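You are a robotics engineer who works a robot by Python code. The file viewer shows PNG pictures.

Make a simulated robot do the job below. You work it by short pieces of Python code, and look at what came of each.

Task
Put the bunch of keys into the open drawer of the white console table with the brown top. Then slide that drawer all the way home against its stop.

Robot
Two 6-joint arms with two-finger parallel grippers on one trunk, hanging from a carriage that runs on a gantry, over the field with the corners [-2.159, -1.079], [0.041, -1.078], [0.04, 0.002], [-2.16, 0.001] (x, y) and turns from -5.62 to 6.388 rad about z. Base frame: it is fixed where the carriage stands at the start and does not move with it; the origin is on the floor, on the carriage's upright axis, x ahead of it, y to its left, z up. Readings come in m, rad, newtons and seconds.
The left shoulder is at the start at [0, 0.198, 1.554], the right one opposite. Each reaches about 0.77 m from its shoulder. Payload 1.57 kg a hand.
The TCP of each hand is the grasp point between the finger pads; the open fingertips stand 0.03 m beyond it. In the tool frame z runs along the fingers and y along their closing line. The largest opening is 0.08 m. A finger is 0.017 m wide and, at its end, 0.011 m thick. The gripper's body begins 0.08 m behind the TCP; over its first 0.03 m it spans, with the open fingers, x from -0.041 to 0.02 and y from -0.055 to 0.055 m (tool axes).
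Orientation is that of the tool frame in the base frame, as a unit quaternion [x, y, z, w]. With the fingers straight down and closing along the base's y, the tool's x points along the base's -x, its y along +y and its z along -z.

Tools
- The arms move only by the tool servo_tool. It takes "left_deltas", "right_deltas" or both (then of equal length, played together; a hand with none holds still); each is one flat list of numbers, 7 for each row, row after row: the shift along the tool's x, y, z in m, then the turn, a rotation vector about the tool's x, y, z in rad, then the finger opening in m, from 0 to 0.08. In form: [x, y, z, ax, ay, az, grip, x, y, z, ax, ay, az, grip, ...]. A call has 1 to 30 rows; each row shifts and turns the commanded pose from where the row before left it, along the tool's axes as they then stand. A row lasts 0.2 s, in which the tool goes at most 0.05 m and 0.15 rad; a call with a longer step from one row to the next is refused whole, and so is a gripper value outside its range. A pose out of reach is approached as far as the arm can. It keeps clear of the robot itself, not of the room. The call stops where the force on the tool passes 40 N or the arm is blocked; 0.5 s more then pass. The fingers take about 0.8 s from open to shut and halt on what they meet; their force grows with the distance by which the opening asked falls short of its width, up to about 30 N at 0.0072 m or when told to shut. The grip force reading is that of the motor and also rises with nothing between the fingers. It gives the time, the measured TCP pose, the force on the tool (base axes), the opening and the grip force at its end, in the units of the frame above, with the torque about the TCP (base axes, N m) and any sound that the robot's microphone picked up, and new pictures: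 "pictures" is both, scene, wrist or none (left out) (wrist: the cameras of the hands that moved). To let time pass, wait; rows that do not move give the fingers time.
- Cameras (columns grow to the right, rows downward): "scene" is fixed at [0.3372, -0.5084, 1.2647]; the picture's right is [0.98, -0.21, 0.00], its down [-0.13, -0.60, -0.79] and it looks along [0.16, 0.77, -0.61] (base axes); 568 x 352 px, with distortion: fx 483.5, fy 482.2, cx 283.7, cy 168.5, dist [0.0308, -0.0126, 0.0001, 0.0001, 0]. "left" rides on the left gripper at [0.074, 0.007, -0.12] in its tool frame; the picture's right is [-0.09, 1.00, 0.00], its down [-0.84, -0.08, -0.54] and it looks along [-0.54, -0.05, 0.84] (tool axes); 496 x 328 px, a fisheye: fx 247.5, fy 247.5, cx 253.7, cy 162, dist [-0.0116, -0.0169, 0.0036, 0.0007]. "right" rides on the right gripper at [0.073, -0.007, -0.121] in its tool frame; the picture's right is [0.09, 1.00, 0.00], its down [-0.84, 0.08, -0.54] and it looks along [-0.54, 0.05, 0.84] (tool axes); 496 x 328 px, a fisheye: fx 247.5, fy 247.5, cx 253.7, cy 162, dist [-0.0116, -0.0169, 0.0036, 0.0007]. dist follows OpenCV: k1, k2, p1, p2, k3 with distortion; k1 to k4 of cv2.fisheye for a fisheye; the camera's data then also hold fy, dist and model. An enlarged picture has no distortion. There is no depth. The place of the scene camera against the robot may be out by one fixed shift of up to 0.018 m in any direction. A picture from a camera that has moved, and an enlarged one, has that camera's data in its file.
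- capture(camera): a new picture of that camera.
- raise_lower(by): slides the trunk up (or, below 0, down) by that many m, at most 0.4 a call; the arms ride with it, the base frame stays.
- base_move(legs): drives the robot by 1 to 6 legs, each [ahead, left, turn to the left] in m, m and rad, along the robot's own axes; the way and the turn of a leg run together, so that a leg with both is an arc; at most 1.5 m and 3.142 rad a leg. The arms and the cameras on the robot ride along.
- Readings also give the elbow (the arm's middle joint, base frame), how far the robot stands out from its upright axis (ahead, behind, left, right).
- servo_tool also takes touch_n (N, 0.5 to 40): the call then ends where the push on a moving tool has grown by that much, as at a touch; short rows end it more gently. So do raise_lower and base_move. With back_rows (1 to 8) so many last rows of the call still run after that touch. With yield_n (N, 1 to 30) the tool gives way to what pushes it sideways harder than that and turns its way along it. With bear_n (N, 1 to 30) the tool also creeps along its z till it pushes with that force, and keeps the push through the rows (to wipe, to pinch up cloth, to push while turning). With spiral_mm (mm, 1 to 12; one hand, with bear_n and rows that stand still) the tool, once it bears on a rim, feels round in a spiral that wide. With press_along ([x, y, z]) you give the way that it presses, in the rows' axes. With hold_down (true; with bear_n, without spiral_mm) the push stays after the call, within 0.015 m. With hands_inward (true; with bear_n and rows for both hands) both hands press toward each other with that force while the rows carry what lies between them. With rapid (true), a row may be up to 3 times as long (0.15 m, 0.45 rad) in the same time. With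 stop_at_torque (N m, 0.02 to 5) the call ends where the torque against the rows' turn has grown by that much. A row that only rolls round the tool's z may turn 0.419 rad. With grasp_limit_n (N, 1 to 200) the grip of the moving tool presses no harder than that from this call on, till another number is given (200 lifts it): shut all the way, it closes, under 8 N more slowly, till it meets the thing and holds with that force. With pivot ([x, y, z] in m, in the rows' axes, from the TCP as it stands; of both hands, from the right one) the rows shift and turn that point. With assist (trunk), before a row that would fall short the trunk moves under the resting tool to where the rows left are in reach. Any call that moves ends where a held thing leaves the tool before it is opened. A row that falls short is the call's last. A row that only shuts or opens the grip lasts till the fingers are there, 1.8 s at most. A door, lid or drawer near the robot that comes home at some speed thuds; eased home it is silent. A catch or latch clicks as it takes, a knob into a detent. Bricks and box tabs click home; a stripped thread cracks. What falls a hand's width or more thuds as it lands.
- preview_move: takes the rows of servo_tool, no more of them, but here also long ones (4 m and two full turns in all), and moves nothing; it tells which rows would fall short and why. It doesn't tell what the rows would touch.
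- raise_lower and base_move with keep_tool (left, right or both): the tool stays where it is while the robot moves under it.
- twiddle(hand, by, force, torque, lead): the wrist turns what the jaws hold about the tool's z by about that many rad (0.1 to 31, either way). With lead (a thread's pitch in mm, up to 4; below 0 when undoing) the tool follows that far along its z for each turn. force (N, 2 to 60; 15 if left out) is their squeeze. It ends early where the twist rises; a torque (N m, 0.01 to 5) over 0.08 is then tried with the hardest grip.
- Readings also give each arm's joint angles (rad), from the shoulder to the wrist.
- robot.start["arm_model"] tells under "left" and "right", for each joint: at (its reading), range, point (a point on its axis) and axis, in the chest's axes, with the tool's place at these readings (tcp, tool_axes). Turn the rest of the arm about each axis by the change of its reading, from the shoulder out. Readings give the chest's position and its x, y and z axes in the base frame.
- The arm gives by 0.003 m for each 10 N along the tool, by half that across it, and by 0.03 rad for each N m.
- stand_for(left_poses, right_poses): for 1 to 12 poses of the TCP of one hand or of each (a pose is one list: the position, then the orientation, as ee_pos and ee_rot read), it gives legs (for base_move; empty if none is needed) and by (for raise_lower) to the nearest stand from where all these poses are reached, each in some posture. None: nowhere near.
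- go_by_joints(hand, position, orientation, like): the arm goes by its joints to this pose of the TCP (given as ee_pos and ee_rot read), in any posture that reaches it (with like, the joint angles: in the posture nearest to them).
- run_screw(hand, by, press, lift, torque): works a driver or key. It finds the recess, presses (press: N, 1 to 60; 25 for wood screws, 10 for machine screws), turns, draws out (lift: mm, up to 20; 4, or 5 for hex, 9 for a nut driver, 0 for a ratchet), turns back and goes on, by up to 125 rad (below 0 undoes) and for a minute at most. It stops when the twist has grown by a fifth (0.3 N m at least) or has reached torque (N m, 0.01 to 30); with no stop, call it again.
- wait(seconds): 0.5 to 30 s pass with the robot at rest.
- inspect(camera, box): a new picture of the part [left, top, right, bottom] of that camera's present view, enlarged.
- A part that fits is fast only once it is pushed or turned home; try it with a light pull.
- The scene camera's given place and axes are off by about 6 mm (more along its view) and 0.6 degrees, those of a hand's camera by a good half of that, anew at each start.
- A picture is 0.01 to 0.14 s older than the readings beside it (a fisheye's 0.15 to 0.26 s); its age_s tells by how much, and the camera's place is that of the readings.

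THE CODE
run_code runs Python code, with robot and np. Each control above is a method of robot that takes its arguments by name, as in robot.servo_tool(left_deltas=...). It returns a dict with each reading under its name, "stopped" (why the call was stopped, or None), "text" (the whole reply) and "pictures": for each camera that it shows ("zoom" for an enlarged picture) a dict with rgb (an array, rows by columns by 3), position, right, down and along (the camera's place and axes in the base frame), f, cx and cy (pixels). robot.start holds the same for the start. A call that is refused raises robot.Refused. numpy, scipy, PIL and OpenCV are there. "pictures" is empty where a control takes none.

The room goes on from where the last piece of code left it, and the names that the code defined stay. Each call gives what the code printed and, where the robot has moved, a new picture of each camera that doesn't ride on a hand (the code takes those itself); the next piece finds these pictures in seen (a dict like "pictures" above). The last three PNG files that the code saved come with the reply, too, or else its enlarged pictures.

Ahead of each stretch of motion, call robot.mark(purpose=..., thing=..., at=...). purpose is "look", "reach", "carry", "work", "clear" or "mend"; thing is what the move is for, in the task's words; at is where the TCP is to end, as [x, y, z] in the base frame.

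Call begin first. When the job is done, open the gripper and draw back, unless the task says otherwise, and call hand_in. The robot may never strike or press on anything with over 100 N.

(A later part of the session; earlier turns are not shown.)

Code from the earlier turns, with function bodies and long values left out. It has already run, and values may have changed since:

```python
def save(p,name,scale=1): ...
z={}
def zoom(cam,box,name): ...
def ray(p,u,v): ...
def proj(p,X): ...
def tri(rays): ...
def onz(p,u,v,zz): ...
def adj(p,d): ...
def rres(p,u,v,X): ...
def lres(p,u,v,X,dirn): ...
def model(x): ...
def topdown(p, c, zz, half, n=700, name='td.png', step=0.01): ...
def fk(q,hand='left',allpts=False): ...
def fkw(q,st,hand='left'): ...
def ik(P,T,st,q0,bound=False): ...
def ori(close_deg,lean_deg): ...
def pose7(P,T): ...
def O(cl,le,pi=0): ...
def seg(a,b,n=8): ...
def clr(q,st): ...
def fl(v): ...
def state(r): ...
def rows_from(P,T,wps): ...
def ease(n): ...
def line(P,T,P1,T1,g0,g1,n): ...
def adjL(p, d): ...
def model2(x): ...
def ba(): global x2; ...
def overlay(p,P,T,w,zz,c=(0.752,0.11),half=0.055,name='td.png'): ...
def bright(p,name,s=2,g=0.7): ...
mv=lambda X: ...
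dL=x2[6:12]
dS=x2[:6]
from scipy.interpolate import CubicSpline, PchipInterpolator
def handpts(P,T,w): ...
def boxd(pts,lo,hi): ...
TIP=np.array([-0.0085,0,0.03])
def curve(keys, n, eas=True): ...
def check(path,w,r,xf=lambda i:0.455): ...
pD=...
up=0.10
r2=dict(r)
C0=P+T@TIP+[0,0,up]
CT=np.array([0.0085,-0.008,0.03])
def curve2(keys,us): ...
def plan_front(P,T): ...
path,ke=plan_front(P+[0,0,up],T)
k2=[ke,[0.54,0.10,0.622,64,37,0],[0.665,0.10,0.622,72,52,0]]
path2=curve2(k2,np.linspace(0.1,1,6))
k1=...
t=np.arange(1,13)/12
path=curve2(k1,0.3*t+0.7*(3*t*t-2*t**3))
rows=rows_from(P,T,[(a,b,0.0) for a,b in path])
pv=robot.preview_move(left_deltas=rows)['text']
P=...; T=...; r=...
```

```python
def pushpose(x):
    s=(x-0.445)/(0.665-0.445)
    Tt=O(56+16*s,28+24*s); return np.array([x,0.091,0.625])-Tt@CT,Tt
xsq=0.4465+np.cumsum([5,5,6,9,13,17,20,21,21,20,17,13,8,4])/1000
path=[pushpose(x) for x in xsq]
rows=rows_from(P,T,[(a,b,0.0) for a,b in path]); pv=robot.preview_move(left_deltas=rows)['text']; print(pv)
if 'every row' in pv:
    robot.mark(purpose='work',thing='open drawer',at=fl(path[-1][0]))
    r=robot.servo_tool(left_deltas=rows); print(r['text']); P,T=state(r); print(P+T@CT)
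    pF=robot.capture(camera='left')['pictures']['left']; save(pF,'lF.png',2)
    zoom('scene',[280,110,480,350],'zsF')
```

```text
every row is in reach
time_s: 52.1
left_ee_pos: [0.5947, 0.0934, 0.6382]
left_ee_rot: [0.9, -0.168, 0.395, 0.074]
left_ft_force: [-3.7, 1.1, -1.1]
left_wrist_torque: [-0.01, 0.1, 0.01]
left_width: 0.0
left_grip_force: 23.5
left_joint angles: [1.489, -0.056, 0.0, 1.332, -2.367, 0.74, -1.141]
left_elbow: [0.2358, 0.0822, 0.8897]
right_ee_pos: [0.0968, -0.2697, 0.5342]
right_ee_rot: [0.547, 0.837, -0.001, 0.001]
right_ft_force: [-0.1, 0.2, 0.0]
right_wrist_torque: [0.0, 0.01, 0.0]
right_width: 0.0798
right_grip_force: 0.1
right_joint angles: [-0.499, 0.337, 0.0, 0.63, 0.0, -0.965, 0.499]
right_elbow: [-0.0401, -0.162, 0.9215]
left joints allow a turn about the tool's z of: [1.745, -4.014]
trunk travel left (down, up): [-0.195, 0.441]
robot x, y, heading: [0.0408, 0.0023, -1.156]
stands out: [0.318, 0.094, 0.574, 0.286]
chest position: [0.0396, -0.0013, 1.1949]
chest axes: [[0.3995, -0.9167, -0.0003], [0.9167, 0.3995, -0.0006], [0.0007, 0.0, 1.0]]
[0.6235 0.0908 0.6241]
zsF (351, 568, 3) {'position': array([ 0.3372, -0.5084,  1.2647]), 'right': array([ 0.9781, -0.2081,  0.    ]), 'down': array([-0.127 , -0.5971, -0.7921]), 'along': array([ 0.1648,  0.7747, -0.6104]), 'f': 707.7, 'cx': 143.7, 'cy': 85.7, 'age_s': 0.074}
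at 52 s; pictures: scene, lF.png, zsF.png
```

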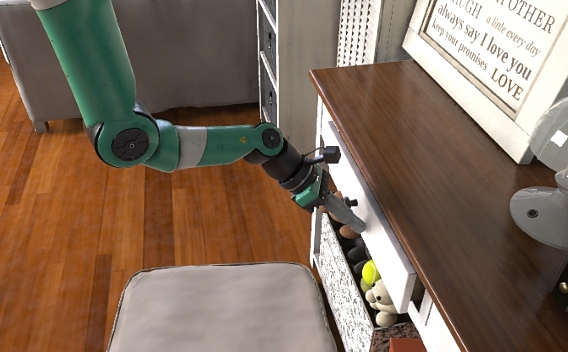

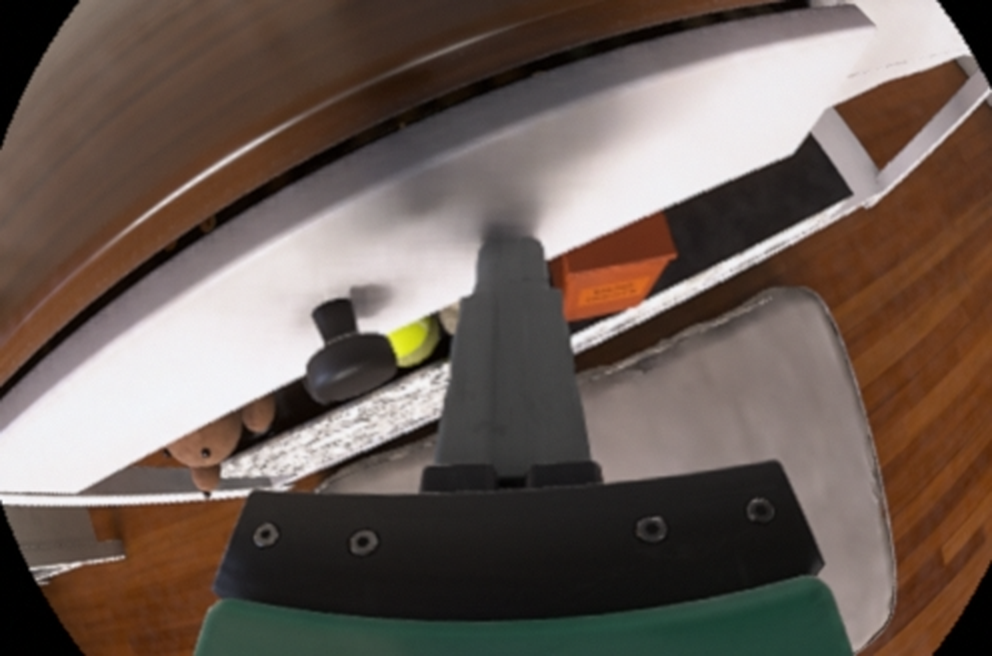

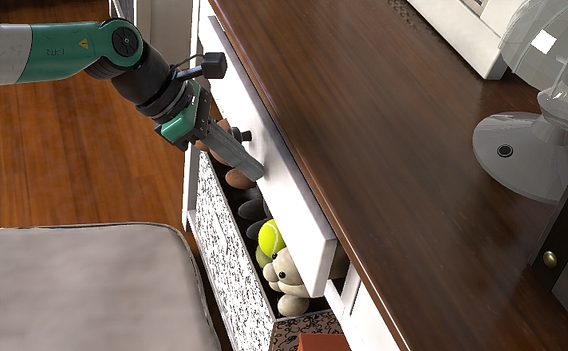

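```python
xsq=0.6235+np.cumsum([4,4,4,4,4,3,3]+[2]*12)/1000
path=[pushpose(x) for x in xsq]
rows=rows_from(P,T,[(a,b,0.0) for a,b in path]); pv=robot.preview_move(left_deltas=rows)['text']; print(pv)
if 'every row' in pv:
    robot.mark(purpose='work',thing='open drawer',at=fl(pushpose(0.658)[0]))
    r=robot.servo_tool(left_deltas=rows,touch_n=10); print(r['text']); P,T=state(r); print(P+T@CT)
    pF=robot.capture(camera='left')['pictures']['left']; save(pF,'lF.png',2)
    zoom('scene',[280,110,480,350],'zsF')
    zoom('scene',[380,260,470,350],'zsF2')
```

```text
every row is in reach
time_s: 55.7
left_ee_pos: [0.6264, 0.0924, 0.6374]
left_ee_rot: [0.889, -0.139, 0.432, 0.065]
left_ft_force: [-6.2, 1.1, -1.4]
left_wrist_torque: [0.05, 0.15, 0.08]
left_width: 0.0
left_grip_force: 22.8
left_joint angles: [1.431, 0.023, 0.0, 1.169, -2.225, 0.571, -1.22]
left_elbow: [0.2624, 0.0905, 0.8914]
right_ee_pos: [0.0951, -0.2694, 0.5358]
right_ee_rot: [0.547, 0.837, 0.0, 0.0]
right_ft_force: [0.4, -0.2, 0.7]
right_wrist_torque: [0.01, 0.01, 0.01]
right_width: 0.0798
right_grip_force: 0.1
right_joint angles: [-0.499, 0.337, 0.0, 0.63, 0.0, -0.965, 0.499]
right_elbow: [-0.0401, -0.162, 0.9215]
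left joints allow a turn about the tool's z of: [1.745, -4.189]
trunk travel left (down, up): [-0.195, 0.441]
robot x, y, heading: [0.0408, 0.0023, -1.156]
stands out: [0.318, 0.094, 0.604, 0.286]
chest position: [0.0391, -0.0011, 1.1949]
chest axes: [[0.3995, -0.9167, -0.0007], [0.9167, 0.3995, -0.0011], [0.0013, -0.0002, 1.0]]
heard: thud
stopped in row 16 (left hand): the force on the tool changed by as much as was asked; the commanded pose now lies on the row's line, as far along as the tool got
[0.6563 0.0913 0.6256]
zsF (351, 568, 3) {'position': array([ 0.3372, -0.5084,  1.2647]), 'right': array([ 0.9781, -0.2081,  0.    ]), 'down': array([-0.127 , -0.5971, -0.7921]), 'along': array([ 0.1648,  0.7747, -0.6104]), 'f': 707.7, 'cx': 143.7, 'cy': 85.7, 'age_s': 0.052}
zsF2 (351, 568, 3) {'position': array([ 0.3372, -0.5084,  1.2647]), 'right': array([ 0.9781, -0.2081,  0.    ]), 'down': array([-0.127 , -0.5971, -0.7921]), 'along': array([ 0.1648,  0.7747, -0.6104]), 'f': 1890.6, 'cx': -265.8, 'cy': -357.0, 'age_s': 0.052}
at 56 s; pictures: scene, lF.png, zsF.png, zsF2.png
```

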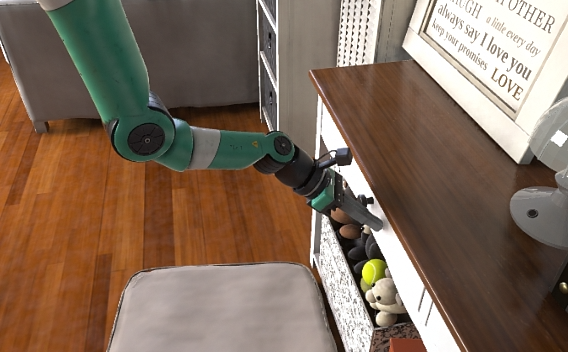

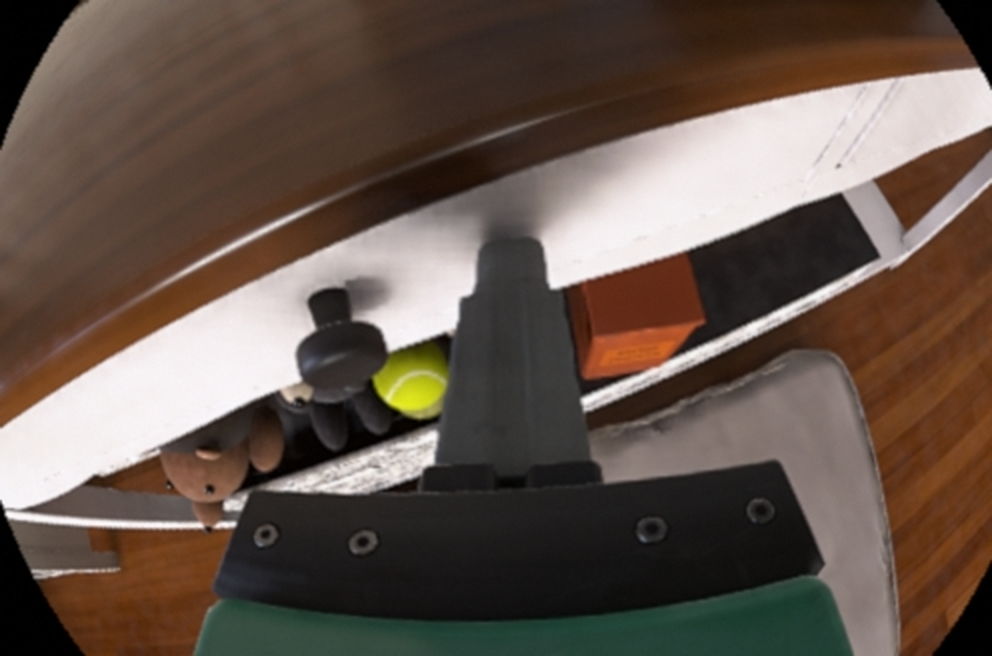

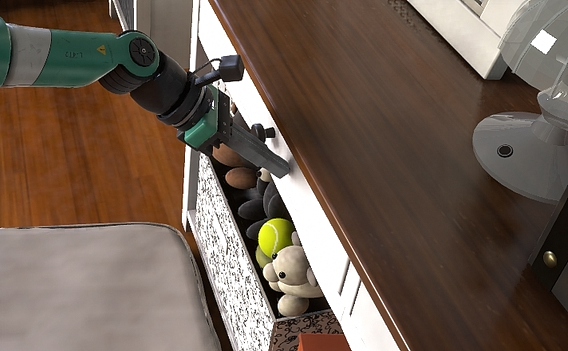

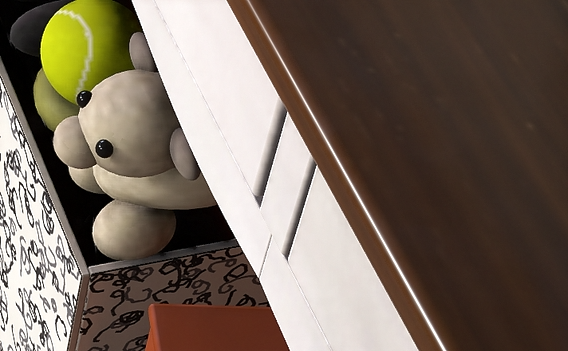

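```python
E=P+np.array([-0.125,0.0,0.075]); TE=O(66,39)
wps=line(P,T,E,TE,0,0,7)
wps=[(a,b,g) for (a,b,_),g in zip(wps,[0,0,0.02,0.04,0.06,0.08,0.08])]
rows=rows_from(P,T,wps); pv=robot.preview_move(left_deltas=rows)['text']; print(pv)
if 'every row' in pv:
    robot.mark(purpose='clear',thing='drawer',at=fl(E))
    r=robot.servo_tool(left_deltas=rows); print(r['text']); P,T=state(r)
    pF=robot.capture(camera='left')['pictures']['left']; save(pF,'lF.png',2)
    zoom('scene',[380,260,470,350],'zsF2')
    zoom('scene',[295,70,405,230],'zsF3')
```

```text
every row is in reach
time_s: 57.6
left_ee_pos: [0.5041, 0.094, 0.7113]
left_ee_rot: [0.919, -0.195, 0.334, 0.07]
left_ft_force: [1.2, -0.2, -0.3]
left_wrist_torque: [0.02, 0.03, 0.03]
left_width: 0.08
left_grip_force: 0.1
left_joint angles: [1.616, -0.344, 0.0, 1.995, -2.592, 1.211, -0.953]
left_elbow: [0.1561, 0.0472, 0.8994]
right_ee_pos: [0.0979, -0.2688, 0.5343]
right_ee_rot: [0.547, 0.837, -0.001, 0.001]
right_ft_force: [-0.1, 0.2, 0.0]
right_wrist_torque: [-0.02, 0.0, 0.04]
right_width: 0.0798
right_grip_force: 0.0
right_joint angles: [-0.499, 0.339, 0.0, 0.628, 0.0, -0.965, 0.499]
right_elbow: [-0.0401, -0.162, 0.9215]
left joints allow a turn about the tool's z of: [1.92, -3.84]
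trunk travel left (down, up): [-0.195, 0.441]
robot x, y, heading: [0.0408, 0.0023, -1.156]
stands out: [0.319, 0.094, 0.519, 0.285]
chest position: [0.0382, -0.0018, 1.1955]
chest axes: [[0.3995, -0.9167, 0.0], [0.9167, 0.3995, 0.0], [0.0, 0.0, 1.0]]
zsF2 (351, 568, 3) {'position': array([ 0.3372, -0.5084,  1.2647]), 'right': array([ 0.9781, -0.2081,  0.    ]), 'down': array([-0.127 , -0.5971, -0.7921]), 'along': array([ 0.1648,  0.7747, -0.6104]), 'f': 1890.6, 'cx': -265.8, 'cy': -357.0, 'age_s': 0.048}
zsF3 (351, 568, 3) {'position': array([ 0.3372, -0.5084,  1.2647]), 'right': array([ 0.9781, -0.2081,  0.    ]), 'down': array([-0.127 , -0.5971, -0.7921]), 'along': array([ 0.1648,  0.7747, -0.6104]), 'f': 1058.7, 'cx': 139.0, 'cy': 215.9, 'age_s': 0.048}
at 58 s; pictures: scene, lF.png, zsF2.png, zsF3.png
```

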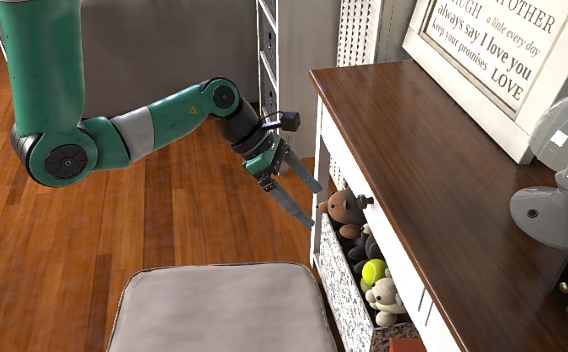

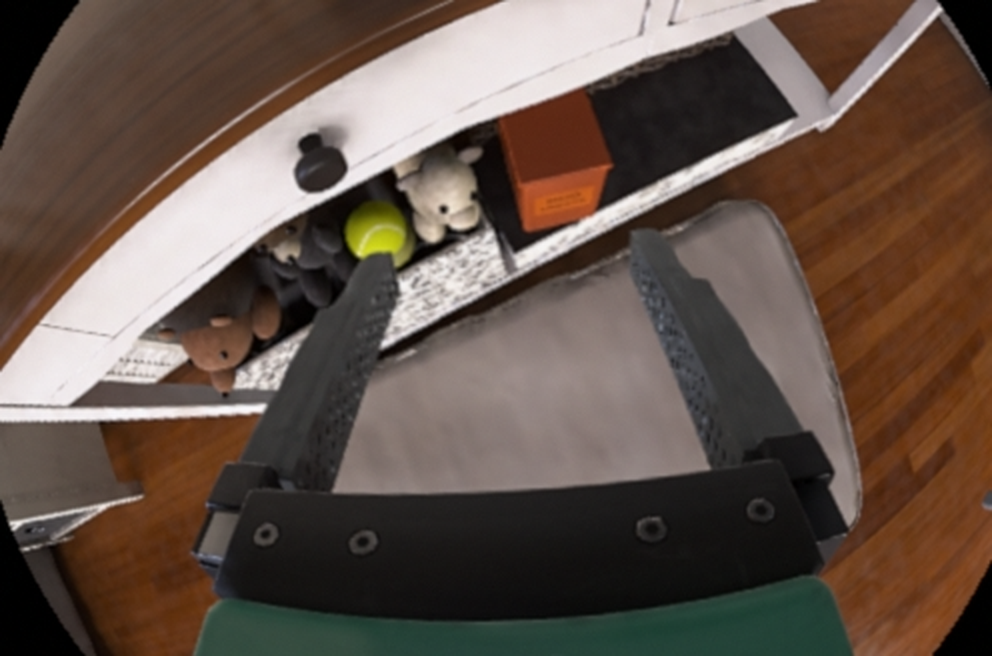

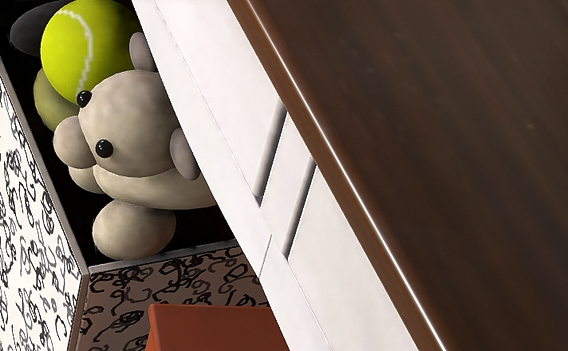

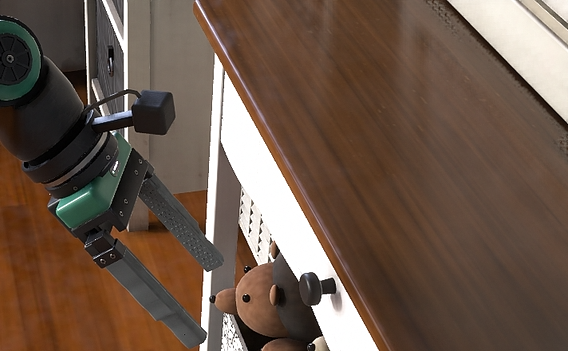

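Request:
hand_in()

```text
Handed in.
```

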